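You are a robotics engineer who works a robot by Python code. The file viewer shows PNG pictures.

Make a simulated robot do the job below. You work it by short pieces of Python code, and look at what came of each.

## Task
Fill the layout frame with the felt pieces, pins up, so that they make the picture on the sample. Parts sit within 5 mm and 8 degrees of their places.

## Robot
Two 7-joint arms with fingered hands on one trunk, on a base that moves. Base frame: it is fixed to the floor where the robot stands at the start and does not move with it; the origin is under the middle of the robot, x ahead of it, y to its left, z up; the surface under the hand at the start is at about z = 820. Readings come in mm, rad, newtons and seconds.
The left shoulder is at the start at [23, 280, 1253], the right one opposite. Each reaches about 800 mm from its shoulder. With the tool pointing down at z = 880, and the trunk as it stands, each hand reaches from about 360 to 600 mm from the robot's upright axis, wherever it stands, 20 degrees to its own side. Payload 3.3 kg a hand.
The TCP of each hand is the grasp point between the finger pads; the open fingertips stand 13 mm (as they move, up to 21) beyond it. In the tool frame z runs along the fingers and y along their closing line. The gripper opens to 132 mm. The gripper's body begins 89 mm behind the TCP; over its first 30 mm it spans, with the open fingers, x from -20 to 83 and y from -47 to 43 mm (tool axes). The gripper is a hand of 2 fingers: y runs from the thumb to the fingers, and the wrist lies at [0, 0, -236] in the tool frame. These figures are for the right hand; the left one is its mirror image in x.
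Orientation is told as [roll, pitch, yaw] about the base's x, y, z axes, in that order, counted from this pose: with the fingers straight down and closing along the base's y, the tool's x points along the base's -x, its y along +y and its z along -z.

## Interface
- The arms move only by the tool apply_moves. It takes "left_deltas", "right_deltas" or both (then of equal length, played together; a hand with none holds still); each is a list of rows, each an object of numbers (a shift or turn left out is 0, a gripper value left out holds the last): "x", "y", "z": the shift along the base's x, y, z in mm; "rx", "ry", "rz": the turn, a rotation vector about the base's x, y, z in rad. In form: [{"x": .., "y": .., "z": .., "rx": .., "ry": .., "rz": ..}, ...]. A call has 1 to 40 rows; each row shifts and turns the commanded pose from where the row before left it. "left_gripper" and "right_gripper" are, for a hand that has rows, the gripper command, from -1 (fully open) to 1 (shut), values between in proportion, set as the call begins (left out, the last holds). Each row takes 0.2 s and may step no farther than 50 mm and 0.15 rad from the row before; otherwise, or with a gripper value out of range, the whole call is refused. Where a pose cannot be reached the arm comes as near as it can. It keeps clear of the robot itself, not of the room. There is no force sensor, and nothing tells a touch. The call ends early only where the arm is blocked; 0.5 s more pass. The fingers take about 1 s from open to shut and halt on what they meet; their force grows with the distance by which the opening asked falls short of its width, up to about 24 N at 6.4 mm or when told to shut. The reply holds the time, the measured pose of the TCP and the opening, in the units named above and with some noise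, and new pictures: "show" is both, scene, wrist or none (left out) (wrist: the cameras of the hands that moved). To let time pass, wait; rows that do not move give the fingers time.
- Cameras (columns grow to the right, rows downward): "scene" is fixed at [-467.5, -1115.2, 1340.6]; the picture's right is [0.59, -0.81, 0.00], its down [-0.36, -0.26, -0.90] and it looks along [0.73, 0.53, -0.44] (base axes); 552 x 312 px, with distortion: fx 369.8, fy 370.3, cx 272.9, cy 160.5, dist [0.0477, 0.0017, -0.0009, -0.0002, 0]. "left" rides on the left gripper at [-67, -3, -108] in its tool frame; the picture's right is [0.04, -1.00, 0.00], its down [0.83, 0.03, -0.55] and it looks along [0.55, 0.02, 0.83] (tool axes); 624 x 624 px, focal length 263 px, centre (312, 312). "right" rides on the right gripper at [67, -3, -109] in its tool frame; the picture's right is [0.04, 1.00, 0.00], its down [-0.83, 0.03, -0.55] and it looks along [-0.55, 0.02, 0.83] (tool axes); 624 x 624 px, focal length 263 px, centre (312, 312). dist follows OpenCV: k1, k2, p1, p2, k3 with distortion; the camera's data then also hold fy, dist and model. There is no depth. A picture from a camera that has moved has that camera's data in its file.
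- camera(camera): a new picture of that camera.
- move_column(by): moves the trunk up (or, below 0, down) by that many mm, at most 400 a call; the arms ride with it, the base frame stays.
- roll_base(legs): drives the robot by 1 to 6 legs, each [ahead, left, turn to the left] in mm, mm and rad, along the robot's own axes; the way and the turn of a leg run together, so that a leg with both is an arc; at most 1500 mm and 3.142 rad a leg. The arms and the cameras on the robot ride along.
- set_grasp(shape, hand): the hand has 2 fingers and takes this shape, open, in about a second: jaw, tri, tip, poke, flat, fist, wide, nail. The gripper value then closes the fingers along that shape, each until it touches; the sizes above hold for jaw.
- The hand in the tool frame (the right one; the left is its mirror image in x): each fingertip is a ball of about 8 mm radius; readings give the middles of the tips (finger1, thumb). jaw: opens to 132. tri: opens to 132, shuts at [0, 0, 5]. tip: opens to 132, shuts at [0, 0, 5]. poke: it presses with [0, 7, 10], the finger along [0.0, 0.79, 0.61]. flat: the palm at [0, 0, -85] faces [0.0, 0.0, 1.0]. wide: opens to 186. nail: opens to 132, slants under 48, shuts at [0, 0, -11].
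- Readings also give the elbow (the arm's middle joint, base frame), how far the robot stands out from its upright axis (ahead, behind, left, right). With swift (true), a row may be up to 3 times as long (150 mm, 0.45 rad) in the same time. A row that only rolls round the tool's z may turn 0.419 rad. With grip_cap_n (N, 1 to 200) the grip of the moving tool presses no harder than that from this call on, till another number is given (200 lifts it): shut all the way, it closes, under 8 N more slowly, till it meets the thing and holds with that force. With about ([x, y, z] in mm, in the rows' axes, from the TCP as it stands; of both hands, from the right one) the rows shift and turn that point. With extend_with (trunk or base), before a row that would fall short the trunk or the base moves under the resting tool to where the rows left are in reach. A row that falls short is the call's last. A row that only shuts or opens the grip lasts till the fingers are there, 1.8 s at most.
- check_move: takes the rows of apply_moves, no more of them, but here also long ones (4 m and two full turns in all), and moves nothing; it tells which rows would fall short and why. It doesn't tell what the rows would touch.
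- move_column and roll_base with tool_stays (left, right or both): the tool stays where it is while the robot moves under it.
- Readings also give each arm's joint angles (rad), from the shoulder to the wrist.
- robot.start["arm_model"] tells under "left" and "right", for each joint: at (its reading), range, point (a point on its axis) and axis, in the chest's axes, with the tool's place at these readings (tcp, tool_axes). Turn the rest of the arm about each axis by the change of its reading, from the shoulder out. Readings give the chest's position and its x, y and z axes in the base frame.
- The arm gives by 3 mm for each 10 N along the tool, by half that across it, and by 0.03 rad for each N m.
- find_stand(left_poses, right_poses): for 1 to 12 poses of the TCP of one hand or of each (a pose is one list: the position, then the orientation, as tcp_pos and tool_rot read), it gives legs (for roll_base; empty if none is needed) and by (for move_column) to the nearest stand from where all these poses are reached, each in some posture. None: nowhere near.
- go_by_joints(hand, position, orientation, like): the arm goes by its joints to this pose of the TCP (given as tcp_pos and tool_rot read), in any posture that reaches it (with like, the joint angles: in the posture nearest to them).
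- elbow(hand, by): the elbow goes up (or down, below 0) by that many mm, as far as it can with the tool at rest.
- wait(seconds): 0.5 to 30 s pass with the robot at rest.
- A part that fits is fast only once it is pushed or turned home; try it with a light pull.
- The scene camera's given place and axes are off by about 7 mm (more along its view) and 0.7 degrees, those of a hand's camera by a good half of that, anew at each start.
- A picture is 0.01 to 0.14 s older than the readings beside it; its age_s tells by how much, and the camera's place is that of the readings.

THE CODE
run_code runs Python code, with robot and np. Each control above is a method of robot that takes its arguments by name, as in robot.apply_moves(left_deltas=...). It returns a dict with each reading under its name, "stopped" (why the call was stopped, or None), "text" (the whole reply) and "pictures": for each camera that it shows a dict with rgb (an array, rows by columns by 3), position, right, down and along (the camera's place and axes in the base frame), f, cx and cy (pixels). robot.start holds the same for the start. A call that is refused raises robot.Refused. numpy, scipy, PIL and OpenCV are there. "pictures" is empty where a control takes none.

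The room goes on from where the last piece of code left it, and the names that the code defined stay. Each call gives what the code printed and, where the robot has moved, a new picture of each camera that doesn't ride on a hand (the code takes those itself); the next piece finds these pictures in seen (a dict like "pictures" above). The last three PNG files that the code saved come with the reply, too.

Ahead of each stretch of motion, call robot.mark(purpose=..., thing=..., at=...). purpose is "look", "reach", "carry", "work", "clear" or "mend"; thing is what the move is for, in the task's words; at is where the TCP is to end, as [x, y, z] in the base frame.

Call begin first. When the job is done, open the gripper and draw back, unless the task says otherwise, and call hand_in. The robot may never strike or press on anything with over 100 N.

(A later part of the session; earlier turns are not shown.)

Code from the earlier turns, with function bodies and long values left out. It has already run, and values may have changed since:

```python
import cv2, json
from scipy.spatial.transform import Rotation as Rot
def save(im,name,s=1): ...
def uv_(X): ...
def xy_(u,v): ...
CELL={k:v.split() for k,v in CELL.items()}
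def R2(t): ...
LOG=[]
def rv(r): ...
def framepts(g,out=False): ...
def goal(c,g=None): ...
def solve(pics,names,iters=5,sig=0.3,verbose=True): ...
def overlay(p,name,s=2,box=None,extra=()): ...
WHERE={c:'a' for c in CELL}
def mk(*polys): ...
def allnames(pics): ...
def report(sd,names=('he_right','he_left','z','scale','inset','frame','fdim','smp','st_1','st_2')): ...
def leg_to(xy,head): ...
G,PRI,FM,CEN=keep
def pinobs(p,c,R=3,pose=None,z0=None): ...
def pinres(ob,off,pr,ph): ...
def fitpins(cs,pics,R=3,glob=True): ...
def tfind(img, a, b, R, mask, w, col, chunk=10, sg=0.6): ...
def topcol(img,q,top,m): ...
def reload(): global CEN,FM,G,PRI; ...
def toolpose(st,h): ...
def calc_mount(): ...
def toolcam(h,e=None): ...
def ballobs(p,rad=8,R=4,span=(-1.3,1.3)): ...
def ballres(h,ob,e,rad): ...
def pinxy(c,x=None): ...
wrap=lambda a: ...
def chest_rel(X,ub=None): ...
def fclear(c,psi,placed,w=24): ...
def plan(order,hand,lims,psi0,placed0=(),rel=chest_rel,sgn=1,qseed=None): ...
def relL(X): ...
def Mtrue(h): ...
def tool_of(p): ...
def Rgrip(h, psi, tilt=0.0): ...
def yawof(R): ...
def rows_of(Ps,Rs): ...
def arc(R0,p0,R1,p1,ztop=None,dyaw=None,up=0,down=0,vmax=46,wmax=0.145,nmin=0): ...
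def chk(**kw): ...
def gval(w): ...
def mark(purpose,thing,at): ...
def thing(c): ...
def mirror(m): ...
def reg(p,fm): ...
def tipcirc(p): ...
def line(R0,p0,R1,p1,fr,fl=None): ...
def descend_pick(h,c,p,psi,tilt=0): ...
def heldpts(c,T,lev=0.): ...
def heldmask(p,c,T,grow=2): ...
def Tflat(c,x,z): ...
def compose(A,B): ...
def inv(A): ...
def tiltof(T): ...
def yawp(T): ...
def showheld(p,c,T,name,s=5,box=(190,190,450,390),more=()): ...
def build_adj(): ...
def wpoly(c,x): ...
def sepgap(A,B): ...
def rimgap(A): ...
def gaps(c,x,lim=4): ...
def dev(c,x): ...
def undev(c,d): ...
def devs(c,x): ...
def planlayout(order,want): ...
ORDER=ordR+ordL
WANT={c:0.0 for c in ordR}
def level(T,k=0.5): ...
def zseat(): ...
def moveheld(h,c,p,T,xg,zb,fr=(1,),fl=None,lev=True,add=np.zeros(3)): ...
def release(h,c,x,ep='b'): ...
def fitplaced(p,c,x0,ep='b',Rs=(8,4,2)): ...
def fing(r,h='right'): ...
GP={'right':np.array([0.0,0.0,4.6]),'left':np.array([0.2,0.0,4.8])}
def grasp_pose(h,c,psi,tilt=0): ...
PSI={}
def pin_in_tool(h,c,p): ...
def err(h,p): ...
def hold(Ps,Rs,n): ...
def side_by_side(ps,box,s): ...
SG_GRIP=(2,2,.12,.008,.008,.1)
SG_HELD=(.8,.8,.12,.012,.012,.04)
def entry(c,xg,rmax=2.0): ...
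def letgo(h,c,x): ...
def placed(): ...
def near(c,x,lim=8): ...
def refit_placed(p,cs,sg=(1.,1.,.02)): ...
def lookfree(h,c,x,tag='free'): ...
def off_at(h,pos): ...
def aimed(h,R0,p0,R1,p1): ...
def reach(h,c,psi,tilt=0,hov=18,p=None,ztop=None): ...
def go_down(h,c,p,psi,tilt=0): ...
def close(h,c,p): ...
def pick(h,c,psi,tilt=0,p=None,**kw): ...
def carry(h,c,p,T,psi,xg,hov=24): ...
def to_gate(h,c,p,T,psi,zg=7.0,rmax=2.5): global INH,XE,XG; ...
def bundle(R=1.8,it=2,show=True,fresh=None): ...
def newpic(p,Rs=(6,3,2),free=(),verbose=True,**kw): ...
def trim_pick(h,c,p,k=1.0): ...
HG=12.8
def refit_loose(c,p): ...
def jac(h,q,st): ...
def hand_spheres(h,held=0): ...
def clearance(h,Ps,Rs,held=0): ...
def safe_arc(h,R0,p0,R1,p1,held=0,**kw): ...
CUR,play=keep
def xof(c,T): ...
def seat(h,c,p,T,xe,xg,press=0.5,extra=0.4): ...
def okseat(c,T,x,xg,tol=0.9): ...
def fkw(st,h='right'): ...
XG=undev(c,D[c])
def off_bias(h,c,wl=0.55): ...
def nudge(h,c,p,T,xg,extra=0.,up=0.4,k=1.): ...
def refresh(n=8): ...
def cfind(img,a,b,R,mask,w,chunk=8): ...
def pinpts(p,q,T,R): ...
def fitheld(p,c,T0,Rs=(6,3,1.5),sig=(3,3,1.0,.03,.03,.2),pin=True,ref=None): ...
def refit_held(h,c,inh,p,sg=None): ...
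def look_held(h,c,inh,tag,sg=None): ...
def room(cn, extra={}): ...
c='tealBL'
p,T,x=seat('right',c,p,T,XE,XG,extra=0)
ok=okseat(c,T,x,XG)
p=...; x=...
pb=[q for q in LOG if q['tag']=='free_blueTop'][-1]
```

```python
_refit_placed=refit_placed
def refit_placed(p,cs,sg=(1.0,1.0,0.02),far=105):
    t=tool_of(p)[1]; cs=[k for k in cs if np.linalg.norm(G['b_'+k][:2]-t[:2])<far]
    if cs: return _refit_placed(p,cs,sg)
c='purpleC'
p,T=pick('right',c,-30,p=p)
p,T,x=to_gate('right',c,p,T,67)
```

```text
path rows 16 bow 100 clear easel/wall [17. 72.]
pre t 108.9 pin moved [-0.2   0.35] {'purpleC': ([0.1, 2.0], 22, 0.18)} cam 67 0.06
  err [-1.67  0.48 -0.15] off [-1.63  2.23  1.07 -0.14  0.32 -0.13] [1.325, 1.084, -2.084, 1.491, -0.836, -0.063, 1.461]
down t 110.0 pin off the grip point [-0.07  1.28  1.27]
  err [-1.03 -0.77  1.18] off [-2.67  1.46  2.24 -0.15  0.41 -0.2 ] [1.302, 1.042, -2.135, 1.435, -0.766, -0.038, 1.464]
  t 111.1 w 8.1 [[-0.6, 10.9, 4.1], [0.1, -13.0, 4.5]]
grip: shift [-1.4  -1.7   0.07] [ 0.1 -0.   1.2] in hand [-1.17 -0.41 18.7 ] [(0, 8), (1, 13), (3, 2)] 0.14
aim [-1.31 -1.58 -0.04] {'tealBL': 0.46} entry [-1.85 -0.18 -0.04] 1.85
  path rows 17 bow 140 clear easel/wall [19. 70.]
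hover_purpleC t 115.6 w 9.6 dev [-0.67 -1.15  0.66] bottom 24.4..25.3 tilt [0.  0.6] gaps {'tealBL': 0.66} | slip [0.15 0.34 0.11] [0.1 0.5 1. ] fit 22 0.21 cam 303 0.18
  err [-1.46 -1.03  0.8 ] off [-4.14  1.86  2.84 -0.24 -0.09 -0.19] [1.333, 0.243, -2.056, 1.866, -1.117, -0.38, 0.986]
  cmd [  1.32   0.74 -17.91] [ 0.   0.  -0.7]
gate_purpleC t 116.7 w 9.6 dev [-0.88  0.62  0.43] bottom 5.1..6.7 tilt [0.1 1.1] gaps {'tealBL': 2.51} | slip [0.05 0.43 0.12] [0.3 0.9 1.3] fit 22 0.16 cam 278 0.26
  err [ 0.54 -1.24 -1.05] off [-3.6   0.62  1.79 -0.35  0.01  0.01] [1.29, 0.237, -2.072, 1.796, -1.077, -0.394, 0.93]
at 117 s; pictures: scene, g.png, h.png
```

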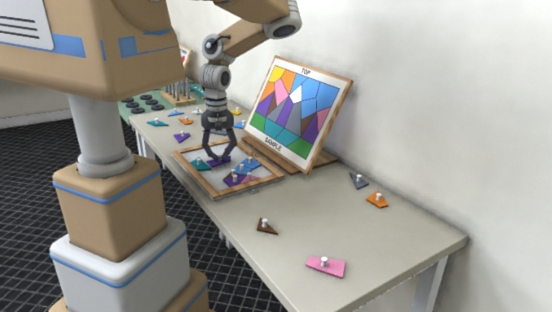

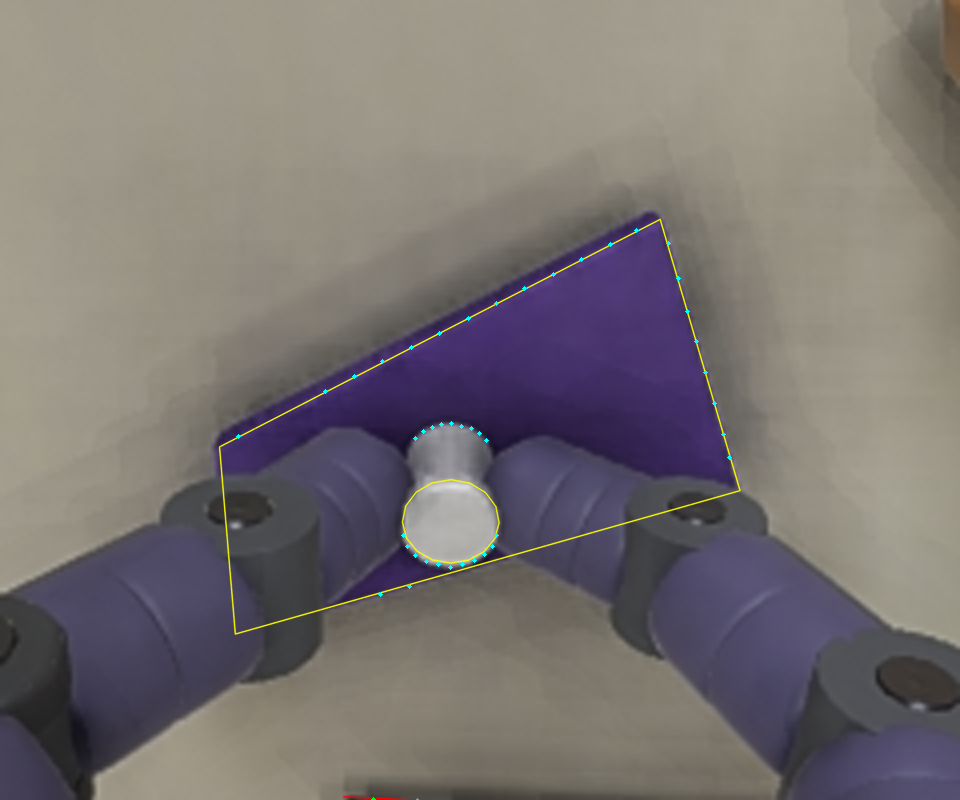

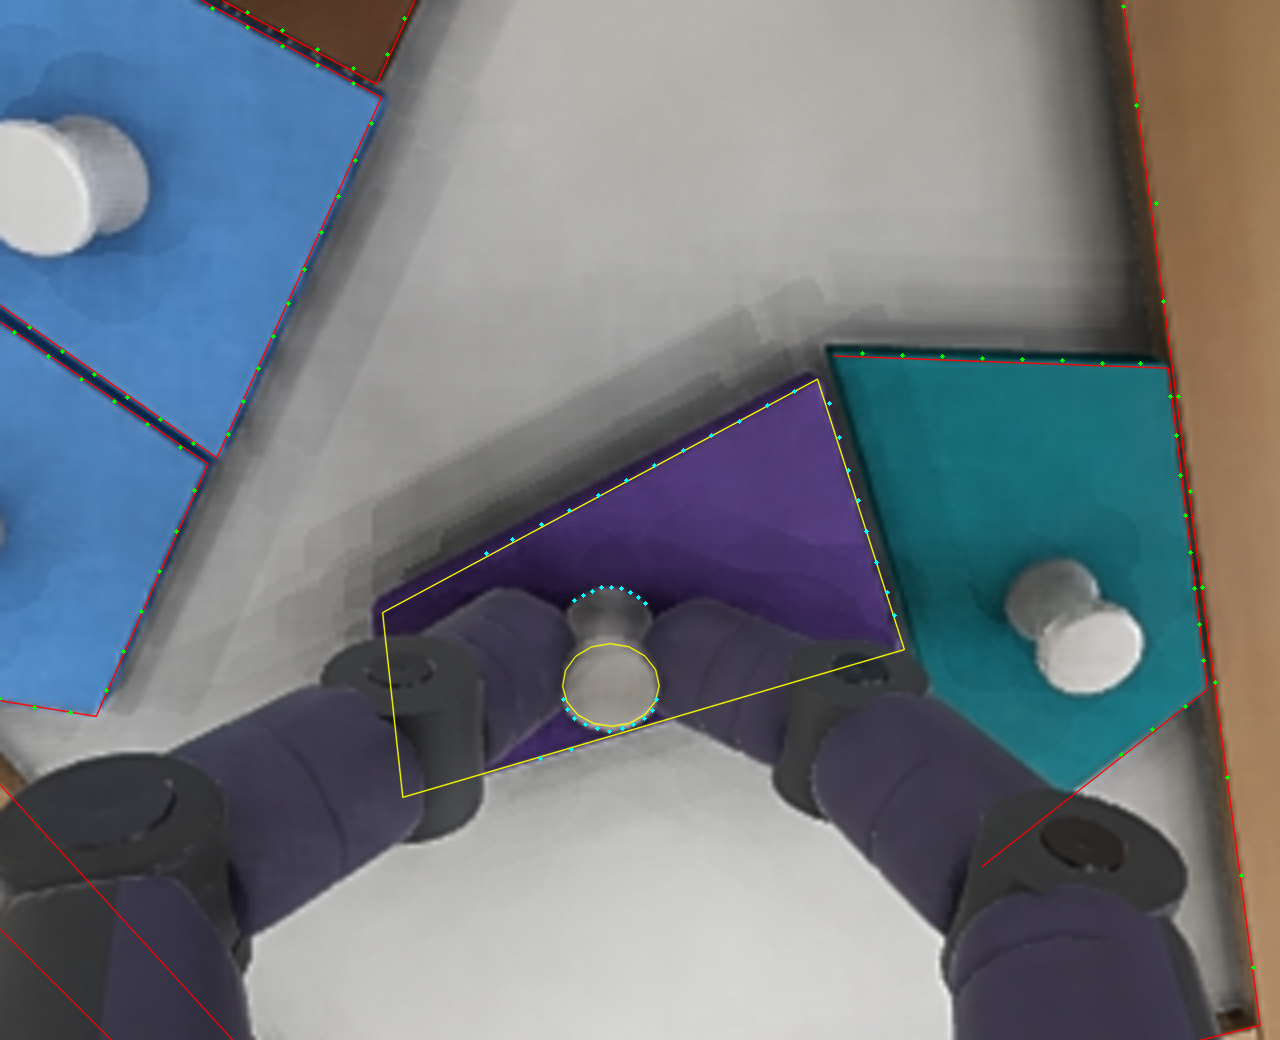

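```python
print(SG_GRIP,SG_HELD)
for pg in [q for q in LOG if q['tag'].startswith('grip_')]:
    cc=pg['tag'][5:]
    if 'T' not in pg: continue
    keep={k:pg.get(k) for k in ('pinref','heldobs')}
    T1,info=fitheld(pg,cc,pg['T'],Rs=(3,2,1.8),sig=(2,2,3,.03,.03,.1))
    print(cc,np.round(compose(inv(tool_of(pg)),pg['T'])[1],2),'->',np.round(compose(inv(tool_of(pg)),T1)[1],2),np.round(tiltof(T1),1),info['med'],info['edges'],'z over table',round(T1[1][2]-G['z'][0]-G['z'][1],2))
    pg.update(keep)
pp=[q for q in LOG if q['tag']=='pre_purpleC'][-1]; overlay(pp,'f.png',6,(210,170,420,330))
pp=[q for q in LOG if q['tag']=='down_purpleC'][-1]; overlay(pp,'f2.png',6,(210,190,420,350))
```

```text
(2, 2, 0.12, 0.008, 0.008, 0.1) (0.8, 0.8, 0.12, 0.012, 0.012, 0.04)
pinkRt [ 0.02 -0.62 15.59] -> [ 0.88 -0.08 14.45] [ 0.1 -3.3] 0.11 [(0, 10), (1, 3), (2, 9)] z over table 1.67
brownRt [-1.74  0.21 16.39] -> [-1.15  0.44 15.38] [-1.2  0.7] 0.05 [(0, 8), (2, 6)] z over table 0.88
blueMid [-0.59  0.62 16.45] -> [-0.67  0.63 16.46] [-0.3 -0.5] 0.07 [(0, 4), (1, 8), (2, 6), (3, 5)] z over table -0.14
blueTop [ 0.27  0.55 17.48] -> [ 0.72  0.53 16.13] [ 1.4 -0.8] 0.09 [(0, 11), (1, 4), (2, 6), (4, 9)] z over table 1.46
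tealBL [-1.24  0.36 17.24] -> [-0.98  0.28 16.57] [-0.5  0.8] 0.07 [(0, 12), (1, 1), (2, 7), (3, 9)] z over table 0.71
purpleC [-1.17 -0.41 18.7 ] -> [-0.69 -0.7  17.33] [-0.1  0.6] 0.06 [(0, 7), (1, 13), (3, 2)] z over table 1.44
at 117 s; pictures: f.png, f2.png
```

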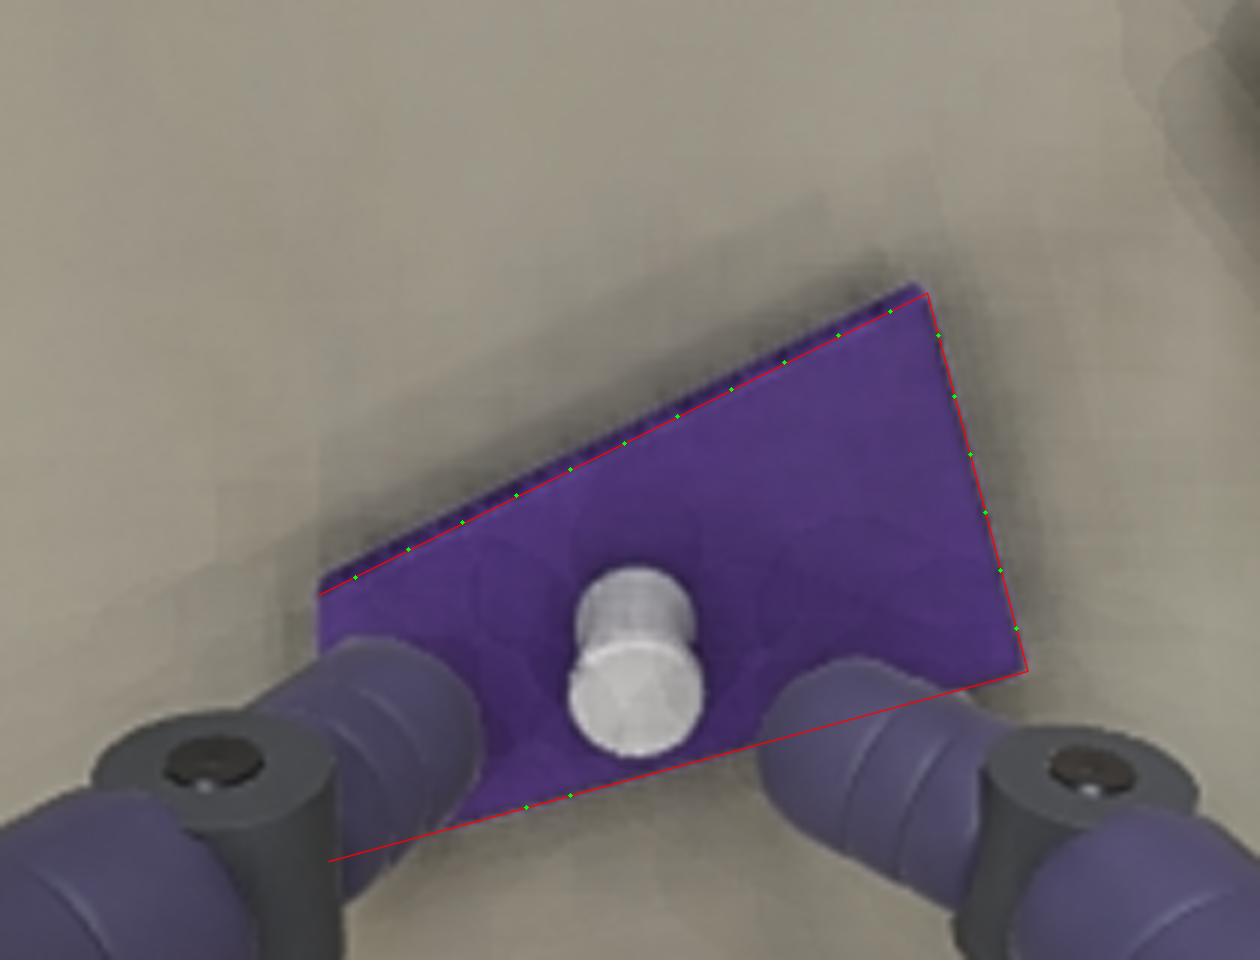

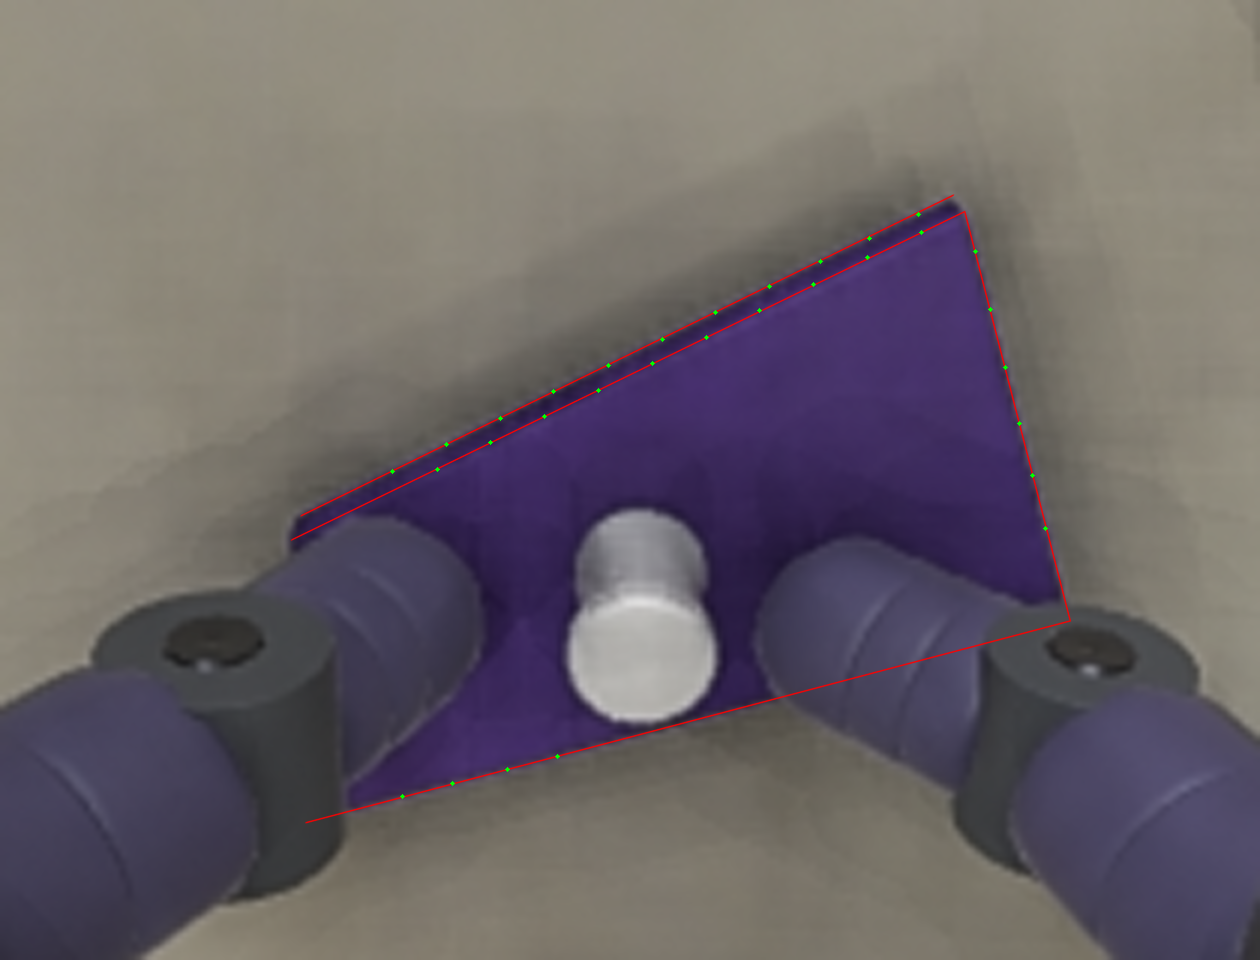

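```python
SG_GRIP=(2,2,1.5,.02,.02,.1); SG_HELD=(.8,.8,.4,.015,.015,.04)
pg=[q for q in LOG if q['tag']=='grip_'+c][-1]
T1,info=fitheld(pg,c,pg['T'],Rs=(3,2,1.8),sig=(2,2,3,.03,.03,.1)); pg['T']=T1; INH=compose(inv(tool_of(pg)),T1)
p,T,x=refit_held('right',c,INH,p)
refit_placed(p,placed())
D,mg=planlayout(ORDER,WANT); XG=undev(c,D[c]); print(devs(c,XG),gaps(c,XG),mg)
showheld(p,c,T,'h.png',4,(160,130,480,390))
```

```text
gate_purpleC t 116.7 w 9.6 dev [-0.05  0.56 -0.22] bottom 7.4..8.6 tilt [-0.4  0.8] gaps {'tealBL': 2.67} | slip [-0.17  0.18  0.76] [0.4 0.8 0.8] fit 21 0.13 cam 278 0.26
  moved {'tealBL': [-0.14, -0.88, -0.55], 'blueTop': [0.6, -1.02, 0.6]}
[-1.3  -1.43 -0.  ] {'tealBL': 0.55} {'purpleC': np.float64(0.56), 'grayLf': np.float64(0.35), 'brownLf': np.float64(0.56), 'pinkLf': np.float64(0.49), 'orangeTop': np.float64(0.54), 'blueTri': np.float64(1.37), 'white': np.float64(1.24), 'grayC': np.float64(1.07), 'tealBR': np.float64(0.86), 'greenBR': np.float64(0.55), 'blueTR': np.float64(0.91), 'yellow': np.float64(0.92), 'orangeLf': np.float64(1.28), 'purpleLf': np.float64(1.23), 'greenBL': np.float64(1.1)}
at 117 s; pictures: h.png
```

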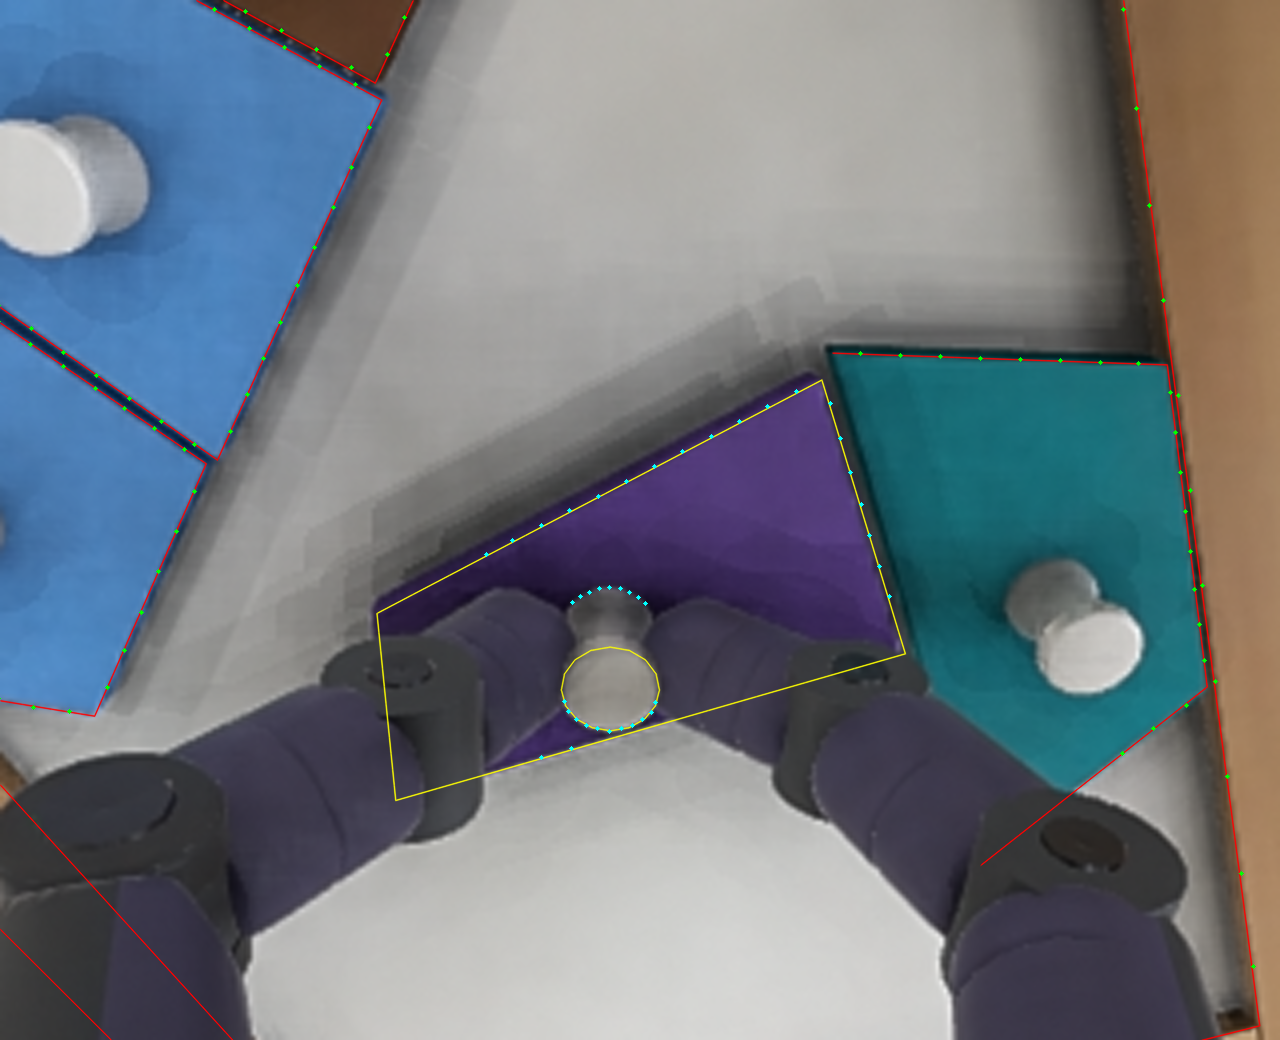

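```python
XE,ge=entry(c,XG,2.5); print(devs(c,XE),ge)
p,T,x=seat('right',c,p,T,XE,XG,extra=0)
ok=okseat(c,T,x,XG); print(ok)
if ok: p,x=letgo('right',c,x)
```

```text
[-1.43 -0.19 -0.  ] 1.79
  cmd [-1.4   1.88 -8.47]
seat_purpleC t 117.8 w 9.7 dev [-2.35 -1.21 -0.15] bottom -0.8..0.8 tilt [0.4 1.1] gaps {'tealBL': 0.81} | slip [0.05 0.01 0.36] [0.7 0.3 0.1] fit 22 0.09 cam 271 0.13
  err [0.52 0.87 0.21] off [-3.13  1.36  1.98 -0.27 -0.04 -0.21] [1.267, 0.225, -2.079, 1.763, -1.061, -0.401, 0.911]
  aim [-1.3  -1.43 -0.  ] gaps {'tealBL': 0.81} [-29.6, -303.8, 1353.7] [[-0.6, 10.9, 4.1], [-0.2, -11.6, 3.0]]
False
at 118 s; pictures: scene, s.png
```

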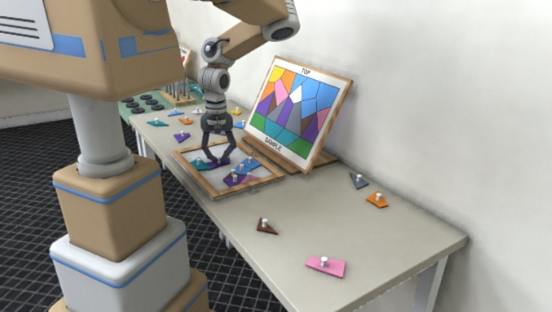

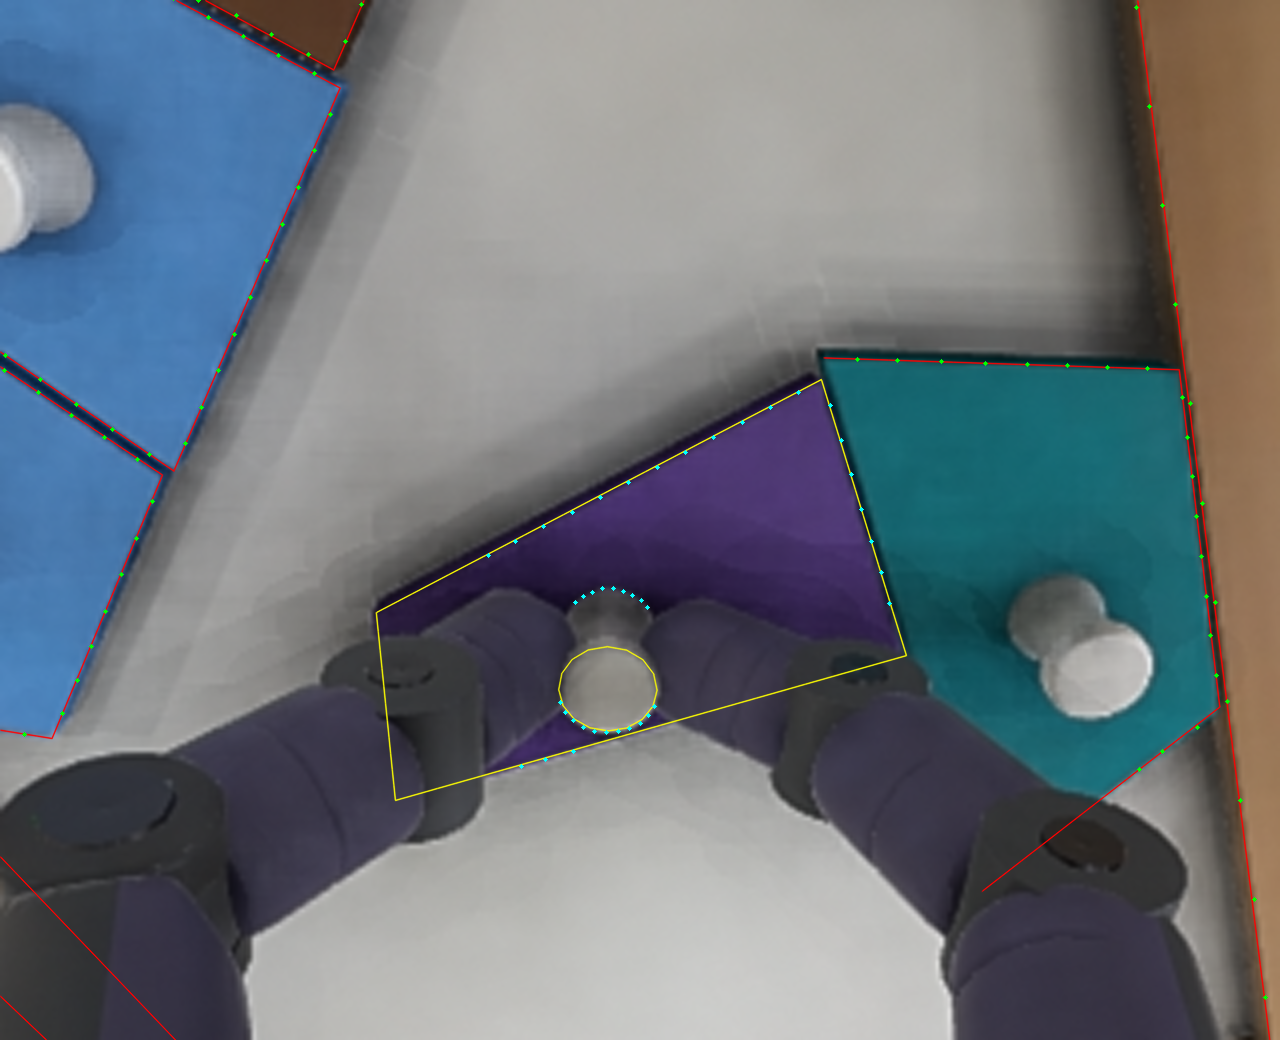

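```python
def whatif(c,x):
    w=WHERE[c]; old=G.get('b_'+c); WHERE[c]='b'; G['b_'+c]=x.copy()
    D,mg=planlayout(ORDER,WANT); WHERE[c]=w
    if old is None: G.pop('b_'+c)
    else: G['b_'+c]=old
    return {k:(float(mg.get(k,9)),np.round(D[k][:2],1).tolist()) for k in D}
print(whatif(c,x)); print(whatif(c,XG))
# draw the layout
def drawlayout(name='l.png',extra={},s=4):
    im=np.full((200*s,290*s,3),235,np.uint8); fx,fy,ft=G['frame']
    f=lambda X:np.round((((X-[fx,fy])@R2(ft))*[1,-1]+[145,100])*s*16).astype(np.int32)
    cv2.polylines(im,[f(framepts(G))],True,(150,90,30),2,cv2.LINE_AA,4)
    for k in CELL:
        on=WHERE[k] not in('a',None) or k in extra; xx=extra.get(k,G['b_'+k] if WHERE[k] not in('a',None) else goal(k))
        if on: cv2.fillPoly(im,[f(wpoly(k,xx))],(120,160,220) if k not in extra else (240,200,100),cv2.LINE_AA,4)
        else: cv2.polylines(im,[f(wpoly(k,xx))],True,(160,160,160),1,cv2.LINE_AA,4)
        u=f(pinxy(k,xx)[None])[0]//16; cv2.circle(im,tuple(u),6*s,(90,90,90),1); cv2.putText(im,k,(u[0]-35,u[1]+5),0,.55,(0,0,0),1,cv2.LINE_AA)
    save(im,name)
drawlayout(extra={c:x})
```

```text
{'grayLf': (0.35, [-1.6, -1.3]), 'brownLf': (0.47, [0.5, 0.8]), 'pinkLf': (0.4, [0.2, 0.2]), 'orangeTop': (0.48, [-0.9, 0.2]), 'blueTri': (1.32, [-0.6, 0.2]), 'white': (1.19, [-0.8, -0.4]), 'grayC': (1.11, [-1.2, -0.6]), 'tealBR': (0.87, [0.1, -0.5]), 'greenBR': (0.55, [0.1, -1.0]), 'blueTR': (1.0, [0.2, 0.3]), 'yellow': (0.84, [-0.7, 0.4]), 'orangeLf': (1.24, [-0.4, -0.2]), 'purpleLf': (1.2, [0.4, 0.5]), 'greenBL': (1.06, [-0.4, -0.3])}
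{'grayLf': (0.35, [-0.6, -1.1]), 'brownLf': (0.56, [0.9, 0.1]), 'pinkLf': (0.49, [0.5, -0.2]), 'orangeTop': (0.54, [-0.8, 0.0]), 'blueTri': (1.35, [-0.6, 0.2]), 'white': (1.23, [-0.7, -0.4]), 'grayC': (1.06, [-0.9, -0.7]), 'tealBR': (0.85, [0.1, -0.5]), 'greenBR': (0.55, [0.1, -1.0]), 'blueTR': (1.0, [0.2, 0.3]), 'yellow': (0.9, [-0.7, 0.3]), 'orangeLf': (1.28, [-0.3, -0.4]), 'purpleLf': (1.23, [0.6, 0.5]), 'greenBL': (1.06, [-0.4, -0.3])}
at 118 s; pictures: l.png
```

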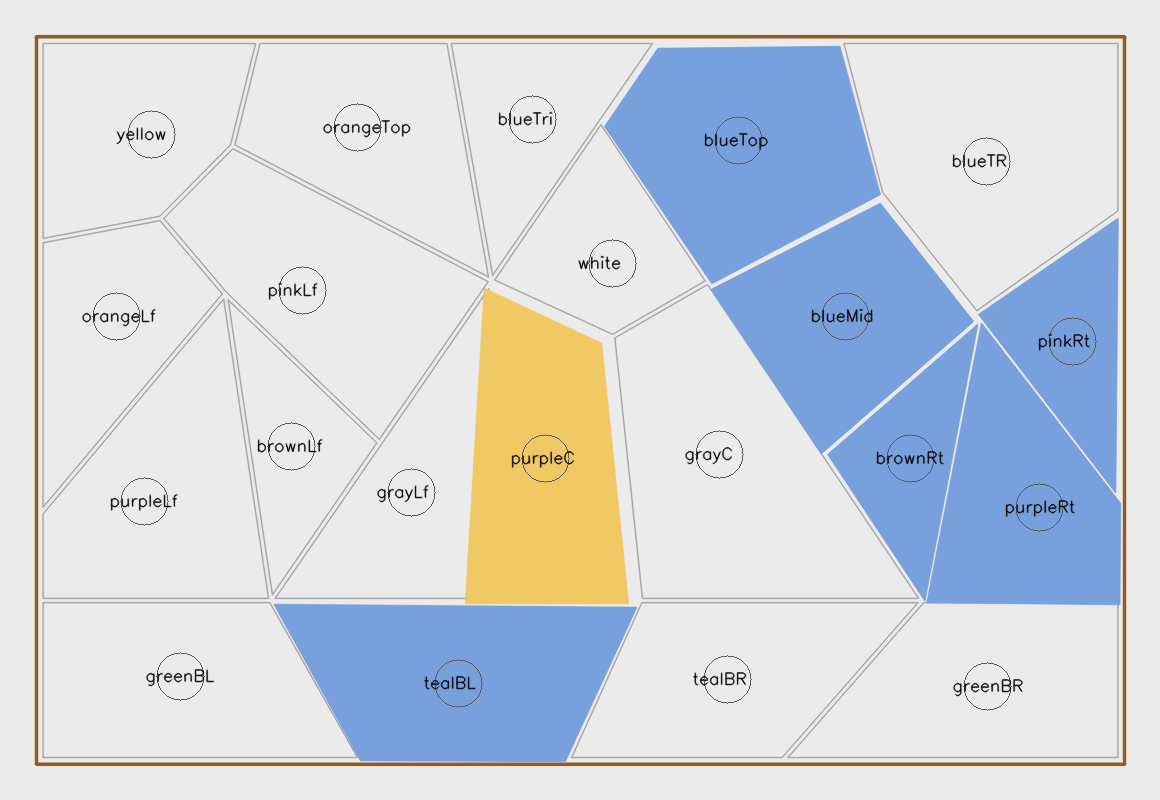

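```python
p,x=letgo('right',c,x)
c='grayLf'
print(uv_(np.r_[pinxy(c),0][None]))
for psi in (30,40,55):
  for tl in (0,8,12,15):
    R1,p1=grasp_pose('right',c,psi,tl); cl=clearance('right',[p1],[R1])[0]
    print(psi,tl,np.round(cl),'wrist uv',np.round(uv_((p1+R1@[0,0,-236])[None])[0]),'cam uv',np.round(uv_((p1+R1@[67,0,-109])[None])[0]))
```

```text
t 118.8 w 23.9 [[0.2, 19.0, 5.3], [-0.2, -20.5, 4.0]]
free t 118.8 w 23.9 dev [-2.54 -1.29 -0.47] [-2.54 -1.07 -0.27] gaps {'tealBL': 1.0} fit 25 0.07 cam 293 0.12
[[ 679.595 -585.377]]
30 0 [ 45. -15.] wrist uv [ 679. -586.] cam uv [ 621. -619.]
30 8 [58. 15.] wrist uv [ 650. -603.] cam uv [ 608. -627.]
30 12 [58. 18.] wrist uv [ 636. -611.] cam uv [ 602. -631.]
30 15 [59. 20.] wrist uv [ 625. -617.] cam uv [ 598. -633.]
40 0 [ 45. -15.] wrist uv [ 679. -586.] cam uv [ 628. -629.]
40 8 [61.  8.] wrist uv [ 654. -608.] cam uv [ 616. -639.]
40 12 [62. 11.] wrist uv [ 641. -618.] cam uv [ 611. -643.]
40 15 [63. 13.] wrist uv [ 632. -626.] cam uv [ 607. -646.]
55 0 [ 46. -15.] wrist uv [ 679. -586.] cam uv [ 641. -641.]
55 8 [67. -1.] wrist uv [ 660. -613.] cam uv [ 632. -653.]
55 12 [70.  1.] wrist uv [ 651. -627.] cam uv [ 628. -659.]
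55 15 [71.  2.] wrist uv [ 644. -637.] cam uv [ 626. -663.]
at 119 s; pictures: scene
```

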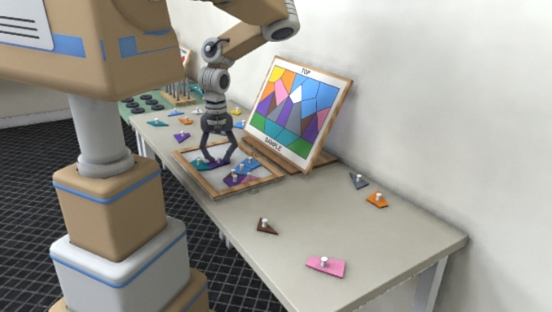

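```python
am=robot.start['arm_model']['right']; print([j['range'] for j in (am['joints'] if isinstance(am,dict) and 'joints' in am else [])] or am)
turn=np.degrees(wrap(goal(c)[2]-G['a_'+c][2])); print('turn',turn)
def trial(h,c,psi,tilt,dpsi=None):
    R0,p0=tool_of(p); R1,p1=grasp_pose(h,c,psi,tilt); tr=wrap(goal(c)[2]-G['a_'+c][2]) if dpsi is None else np.radians(dpsi)
    R2_=rv(np.array([0,0,tr]))@R1; p2=np.r_[pinxy(c,goal(c)),zseat()+HG]-R2_@GP[h]
    def seg(Ra,pa,Rb,pb,dy,n):
        rest=Rot.from_matrix((rv(np.array([0,0,dy]))@Ra).T@Rb).as_rotvec()
        return [pa+(pb-pa)*f+[0,0,60*np.sin(np.pi*f)] for f in np.linspace(0,1,n+1)[1:]],[rv(np.array([0,0,dy*f]))@Ra@rv(rest*f) for f in np.linspace(0,1,n+1)[1:]]
    Pa,Ra=seg(R0,p0,R1,p1,np.radians(psi-PSI[h]),8); Pb,Rb=seg(R1,p1,R2_,p2,tr,12)
    t=robot.check_move(**{h+'_deltas':rows_of([p0]+Pa+Pb,[R0]+Ra+Rb)})['text']
    return np.round(clearance(h,[p1,p2],[R1,R2_])).tolist(),round(fclear(c,psi+np.degrees(tr),placed()),1),t[:260]
for psi,tl in ((25,10),(32,12),(40,12),(45,15)): print(psi,tl,trial('right',c,psi,tl))
```

```text
{'at': [-0.40387, 2.54294, 0.44803, 2.07607, -0.91752, 0.63129, 1.16274], 'range': [[-1.15192, 2.96706], [-0.40143, 2.56563], [-2.56563, 2.56563], [0.03491, 2.51327], [-1.46608, 1.46608], [-2.00713, 2.00713], [-3.00197, 3.00197]], 'point': [[16.1, -211.9, 1.3], [16.1, -277.9, 1.4], [44.2, -327.0, 68.0], [136.1, -431.5, 219.6], [286.2, -324.7, 141.6], [325.6, -341.4, 85.3], [326.6, -341.6, 30.3]], 'axis': [[0.0, -1.0, 0.0018], [-0.9207, 0.0007, 0.3902], [0.3223, -0.5622, 0.7616], [-0.2007, 0.7457, 0.6354], [0.7298, -0.3189, 0.6048], [0.3971, 0.9178, 0.0048], [0.0185, -0.0028, -0.9998]], 'slides': [False, False, False, False, False, False, False], 'tcp': [330.0, -342.1, -151.0], 'tool_axes':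 [[-0.9998, 0.0003, -0.0185], [0.0003, 1.0, -0.0028], [0.0185, -0.0028, -0.9998]]}
turn -93.570405967281
25 10 ([[56.0, 21.0], [144.0, 295.0]], np.float64(-0.3), 'right hand would fall short: row 19, 20 (row 19: joint 5, 7 at its end (1 is at the shoulder); short by 19.0 mm and 0.07 rad; another posture of the arm reaches the last pose; with extend_with the robot looks for a place from which the rows are in reach)\nright')
32 12 ([[59.0, 17.0], [148.0, 299.0]], np.float64(14.5), 'right hand would fall short: row 20 (row 20: joint 5, 7 at its end (1 is at the shoulder); short by 41.0 mm and 0.14 rad; another posture of the arm reaches the last pose; with extend_with the robot looks for a place from which the rows are in reach)\nright fin')
40 12 ([[62.0, 11.0], [152.0, 303.0]], np.float64(2.3), 'every row is in reach\nright fingertips at the last pose, as now bent (base frame): [[276.0, -373.0, 844.0], [238.0, -383.0, 845.0]]')
45 15 ([[65.0, 9.0], [156.0, 308.0]], np.float64(9.1), 'every row is in reach\nright fingertips at the last pose, as now bent (base frame): [[275.0, -370.0, 844.0], [239.0, -383.0, 845.0]]')
at 119 s; pictures: scene
```

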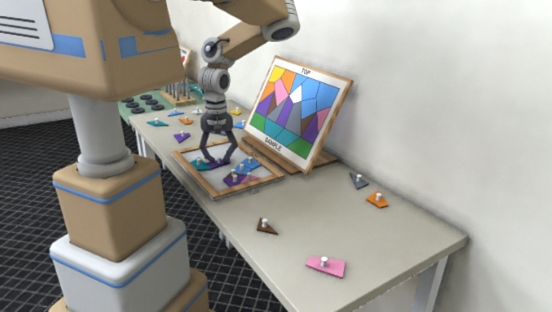

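```python
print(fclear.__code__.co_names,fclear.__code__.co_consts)
def fcl(c,psi,others=None,w=24.5,x=None):
    # least room between the opening fingers and the other pins; psi in degrees
    y=Rgrip('right',psi)[:2,1]; o=pinxy(c,goal(c) if x is None else x); best=99
    for k in (placed() if others is None else others):
        if k==c: continue
        d=pinxy(k,G['b_'+k] if WHERE[k] not in('a',None) else goal(k))-o
        for yy,r,in ((w,8.),(w+5,9.)):
            t=np.clip(d@y,-yy,yy); best=min(best,np.linalg.norm(d-t*y)-r-6.1)
    return round(float(best),1)
for psi in (-30,-39,-45,-50,-55,-62,-94,-124,-140): print(psi,fcl(c,psi),round(fclear(c,np.radians(psi),placed()),1))
for psi,tl in ((42,12),(42,15),(40,18),(45,18),(48,20)): print(psi,tl,trial('right',c,psi,tl))
```

```text
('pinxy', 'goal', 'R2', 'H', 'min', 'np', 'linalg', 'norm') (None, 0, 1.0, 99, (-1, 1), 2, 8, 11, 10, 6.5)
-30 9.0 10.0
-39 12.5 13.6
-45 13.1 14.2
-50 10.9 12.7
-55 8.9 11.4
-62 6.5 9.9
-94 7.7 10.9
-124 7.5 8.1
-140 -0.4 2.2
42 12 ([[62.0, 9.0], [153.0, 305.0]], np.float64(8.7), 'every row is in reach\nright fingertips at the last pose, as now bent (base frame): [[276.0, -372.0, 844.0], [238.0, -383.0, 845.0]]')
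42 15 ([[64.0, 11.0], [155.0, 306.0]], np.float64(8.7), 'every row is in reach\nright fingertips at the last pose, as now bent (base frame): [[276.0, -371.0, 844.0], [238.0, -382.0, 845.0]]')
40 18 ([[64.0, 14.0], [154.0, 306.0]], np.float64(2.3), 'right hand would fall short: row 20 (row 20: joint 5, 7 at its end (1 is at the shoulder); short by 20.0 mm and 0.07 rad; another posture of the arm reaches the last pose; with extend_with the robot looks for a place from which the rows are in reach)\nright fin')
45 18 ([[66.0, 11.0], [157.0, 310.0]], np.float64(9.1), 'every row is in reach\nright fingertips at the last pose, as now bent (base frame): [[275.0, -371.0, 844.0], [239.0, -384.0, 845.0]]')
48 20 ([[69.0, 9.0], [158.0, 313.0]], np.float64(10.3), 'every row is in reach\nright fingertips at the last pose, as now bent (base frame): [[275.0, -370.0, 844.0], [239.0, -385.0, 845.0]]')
at 119 s; pictures: scene
```

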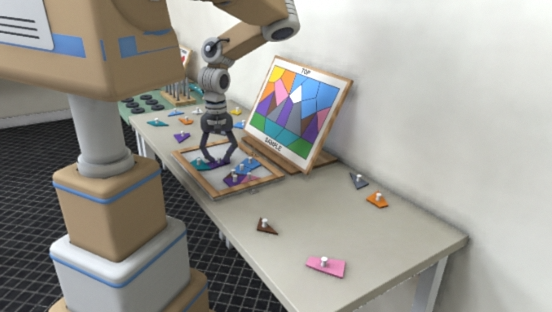

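```python
pp=[q for q in LOG if q['tag']=='pre_purpleC'][-1]
ln=lambda u,z:np.array([np.r_[xy_(u,v),z] for v in (-400,-800)])
overlay(pp,'f.png',3,(100,250,524,520),[(ln(726,818.5),(0,255,255)),(ln(716,818.5),(255,0,255))])
```

```text
at 119 s; pictures: f.png
```

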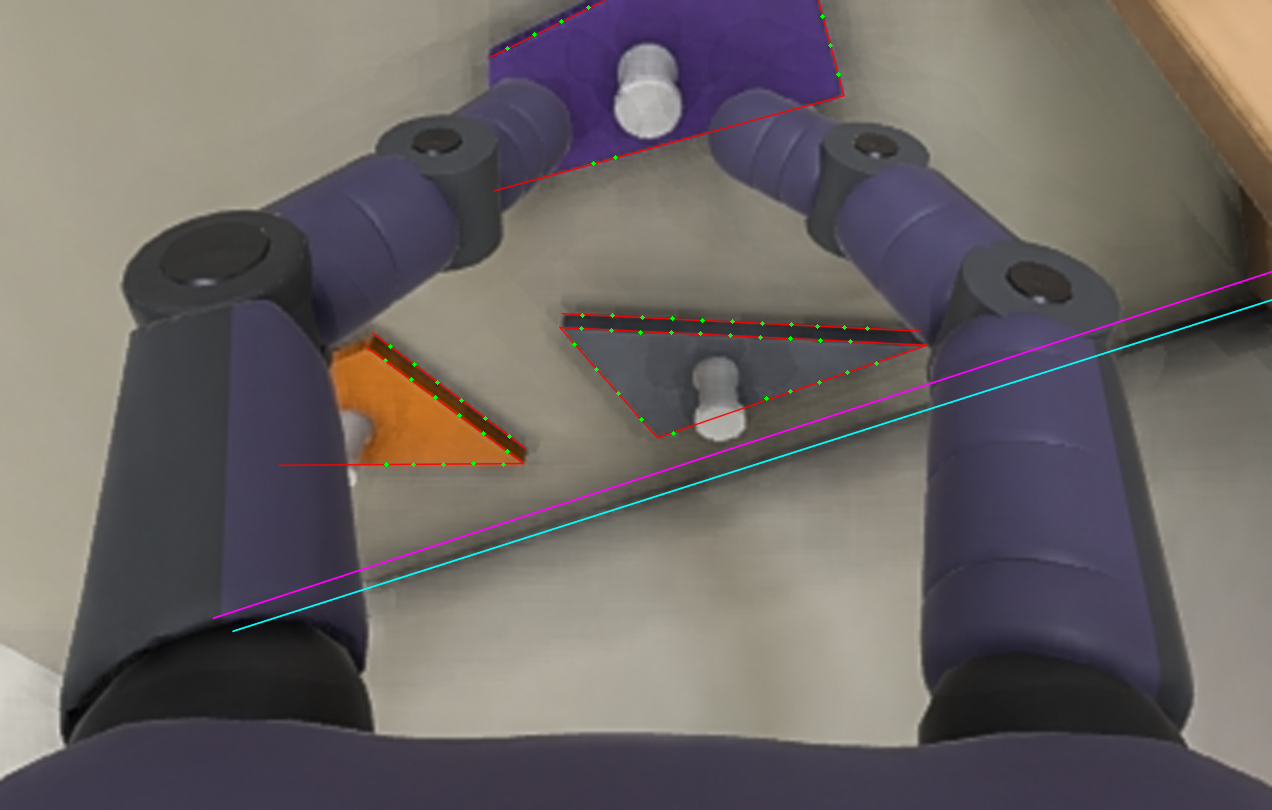

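```python
def hand_spheres(h,held=0):
    s=1 if h=='right' else -1
    L=[(0,0,5,12),(0,22,5,10),(0,-22,5,10),(0,32,-16,12),(0,-32,-16,12),(0,41,-45,15),(0,-41,-45,15),(0,36,-80,16),(0,-36,-80,16),(0,22,-110,28),(0,-22,-110,28),(0,0,-150,36),(0,0,-190,36),(0,0,-236,52),(s*67,-3,-112,24),(s*55,0,-135,18),(0,0,-300,62)]
    return np.array(L,float)
c='grayLf'
p,T=pick('right',c,46,tilt=12,p=p)
p,T,x=to_gate('right',c,p,T,46-93.6)
```

```text
path rows 16 bow 80 clear easel/wall [34. 11.]
pre t 123.0 pin moved [ 0.93 -1.08] {'grayLf': ([-0.2, -0.1], 22, 0.16)} cam 97 0.08
  err [-0.04 -1.48  0.03] off [-2.04  0.42  1.61 -0.48  0.05 -0.09] [1.279, 1.105, -2.103, 1.189, -0.56, 0.152, -0.07]
down t 124.1 pin off the grip point [-0.6  -0.93  0.54]
  err [-1.32  0.77  0.3 ] off [-3.35  1.19  1.9  -0.41  0.21 -0.12] [1.215, 1.063, -2.096, 1.124, -0.511, 0.173, -0.063]
  t 125.4 w 8.4 [[0.5, 10.8, 3.6], [0.4, -13.5, 4.2]]
grip: shift [-0.1   0.2   0.81] [ 0.1  0.1 -1.1] in hand [ 1.37 -0.39 17.11] [(0, 11), (1, 6), (2, 12)] 0.1
aim [-1.87 -1.37 -0.27] {'tealBL': 0.37, 'purpleC': 0.35} entry [-3.19  0.44 -0.27] 1.78
Traceback (most recent call last):
  File "code103", line 7, in <module>
    p,T,x=to_gate('right',c,p,T,46-93.6)
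          ~~~~~~~^^^^^^^^^^^^^^^^^^^^^^^
RuntimeError: no clear path [18.072 -9.707]
at 125 s; pictures: scene, g.png
```

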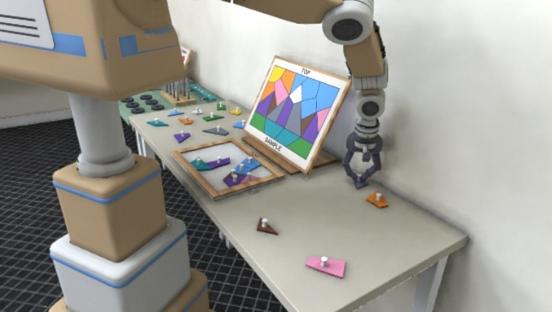

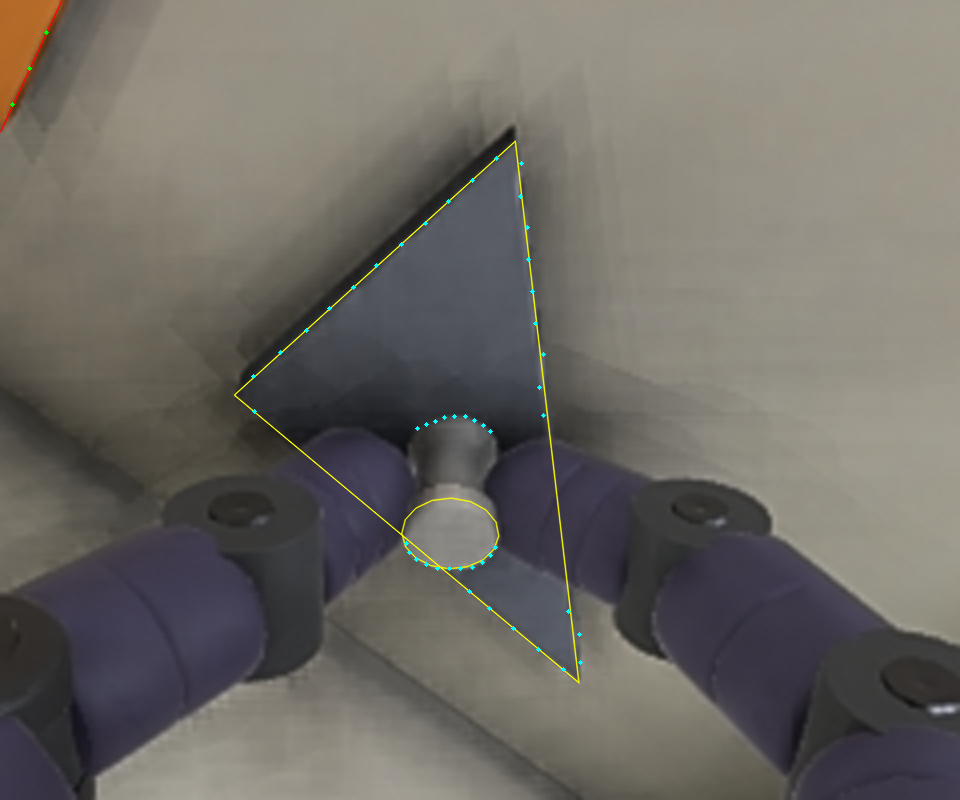

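```python
def clearance(h,Ps,Rs,held=None):
    sp=hand_spheres(h); s=G['smp']; Re=rv(s[3:6]); out=[]
    if held is not None and not np.isscalar(held): sp=np.r_[sp,np.c_[held,np.full(len(held),3.)]]
    for p,R in zip(Ps,Rs):
        X=sp[:,:3]@R.T+p; r=sp[:,3]
        L=(X-s[:3])@Re; d=np.linalg.norm(np.maximum(np.maximum(np.array([-21,-33,-14])-L,L-np.array([350,252,1])),0),axis=1)-r
        out.append((d.min(),(726-uv_(X)[:,0]-r).min()))
    return np.array(out)
def carry(h,c,p,T,psi,xg,hov=24):
    Tt=tool_of(p); inh=compose(inv(Tt),T); Rt,pt=compose(Tflat(c,xg,zseat()+hov),inv(compose(inv(Tt),level(T,0.))))
    mark('carry',thing(c),pt-[0,0,hov]); R1,p1=aimed(h,*Tt,Rt,pt); hp_=heldpts(c,inh,-3.); hp_=np.r_[hp_,(hp_+np.roll(hp_,1,0))/2]
    Ps,Rs=safe_arc(h,*Tt,R1,p1,held=hp_,ztop=p1[2]+28,dyaw=np.radians(psi-PSI[h]),up=30,down=14); play(h,Ps,Rs); PSI[h]=psi; CUR[h]=(Rt,pt); return inh
p,T,x=to_gate('right',c,p,T,46-93.6)
```

```text
aim [-1.87 -1.37 -0.27] {'tealBL': 0.37, 'purpleC': 0.35} entry [-3.19  0.44 -0.27] 1.78
Traceback (most recent call last):
  File "code104", line 13, in <module>
    p,T,x=to_gate('right',c,p,T,46-93.6)
          ~~~~~~~^^^^^^^^^^^^^^^^^^^^^^^
  File "code104", line 12, in carry
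    Ps,Rs=safe_arc(h,*Tt,R1,p1,held=hp_,ztop=p1[2]+28,dyaw=np.radians(psi-PSI[h]),up=30,down=14); play(h,Ps,Rs); PSI[h]=psi; CUR[h]=(Rt,pt); return inh
          ~~~~~~~~^^^^^^^^^^^^^^^^^^^^^^^^^^^^^^^^^^^^^^^^^^^^^^^^^^^^^^^^^^^^^^^^^^^^^^^^^^^^^^
RuntimeError: no clear path [16.542  9.869]
at 125 s; pictures: none, as the robot has not moved
```

```python
def safe_arc(h,R0,p0,R1,p1,held=None,**kw):
    s=np.linspace(0,1,301)[:,None].clip(1e-4,1-1e-4); A=16*(s*(1-s))**2; best=None
    for nm,sh in (('mid',A),('early',6.75*s*(1-s)**2),('late',6.75*s*s*(1-s))):
        for bow in range(0,220,20):
            Ps,Rs=arc(R0,p0,R1,p1,bow=sh/A*np.r_[xy_(-bow,0),0],**kw); cl=clearance(h,Ps,Rs,held); need=np.minimum(28,np.minimum(cl[0],cl[-1])-2)
            if (cl.min(0)>=need).all():
                L=np.linalg.norm(np.diff(Ps,axis=0),axis=1).sum()
                if best is None or L<best[0]-1: best=(L,nm,bow,Ps,Rs,cl)
                break
    if best is None: raise RuntimeError('no clear path %s'%cl.min(0))
    L,nm,bow,Ps,Rs,cl=best
    print('  path rows',len(Ps)-1,'bow',nm,bow,'clear easel/wall',np.round(cl.min(0)))
    if cl.min()<8: raise RuntimeError('too close')
    return Ps,Rs
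p,T,x=to_gate('right',c,p,T,46-93.6)
```

```text
aim [-1.87 -1.37 -0.27] {'tealBL': 0.37, 'purpleC': 0.35} entry [-3.19  0.44 -0.27] 1.78
  path rows 17 bow early 160 clear easel/wall [35. 10.]
Traceback (most recent call last):
  File "code105", line 15, in <module>
    p,T,x=to_gate('right',c,p,T,46-93.6)
          ~~~~~~~^^^^^^^^^^^^^^^^^^^^^^^
  File "code104", line 12, in carry
    Ps,Rs=safe_arc(h,*Tt,R1,p1,held=hp_,ztop=p1[2]+28,dyaw=np.radians(psi-PSI[h]),up=30,down=14); play(h,Ps,Rs); PSI[h]=psi; CUR[h]=(Rt,pt); return inh
                                                                                                  ~~~~^^^^^^^^^
  File "code68", line 7, in play
    if t: raise RuntimeError(t)
          ^^^^^^^^^^^^^^^^^^^^^
RuntimeError: right hand would fall short: row 12 (row 12: joint 5, 7 at its end (1 is at the shoulder); short by 45.0 mm and 0.14 rad; another posture of the arm reaches the last pose; with extend_with the robot looks for a place from which the rows are in reach)
right fingertips at the last pose, as now bent (base frame): [[270.0, -370.0, 868.0], [248.0, -378.0, 869.0]]
at 125 s; pictures: scene
```

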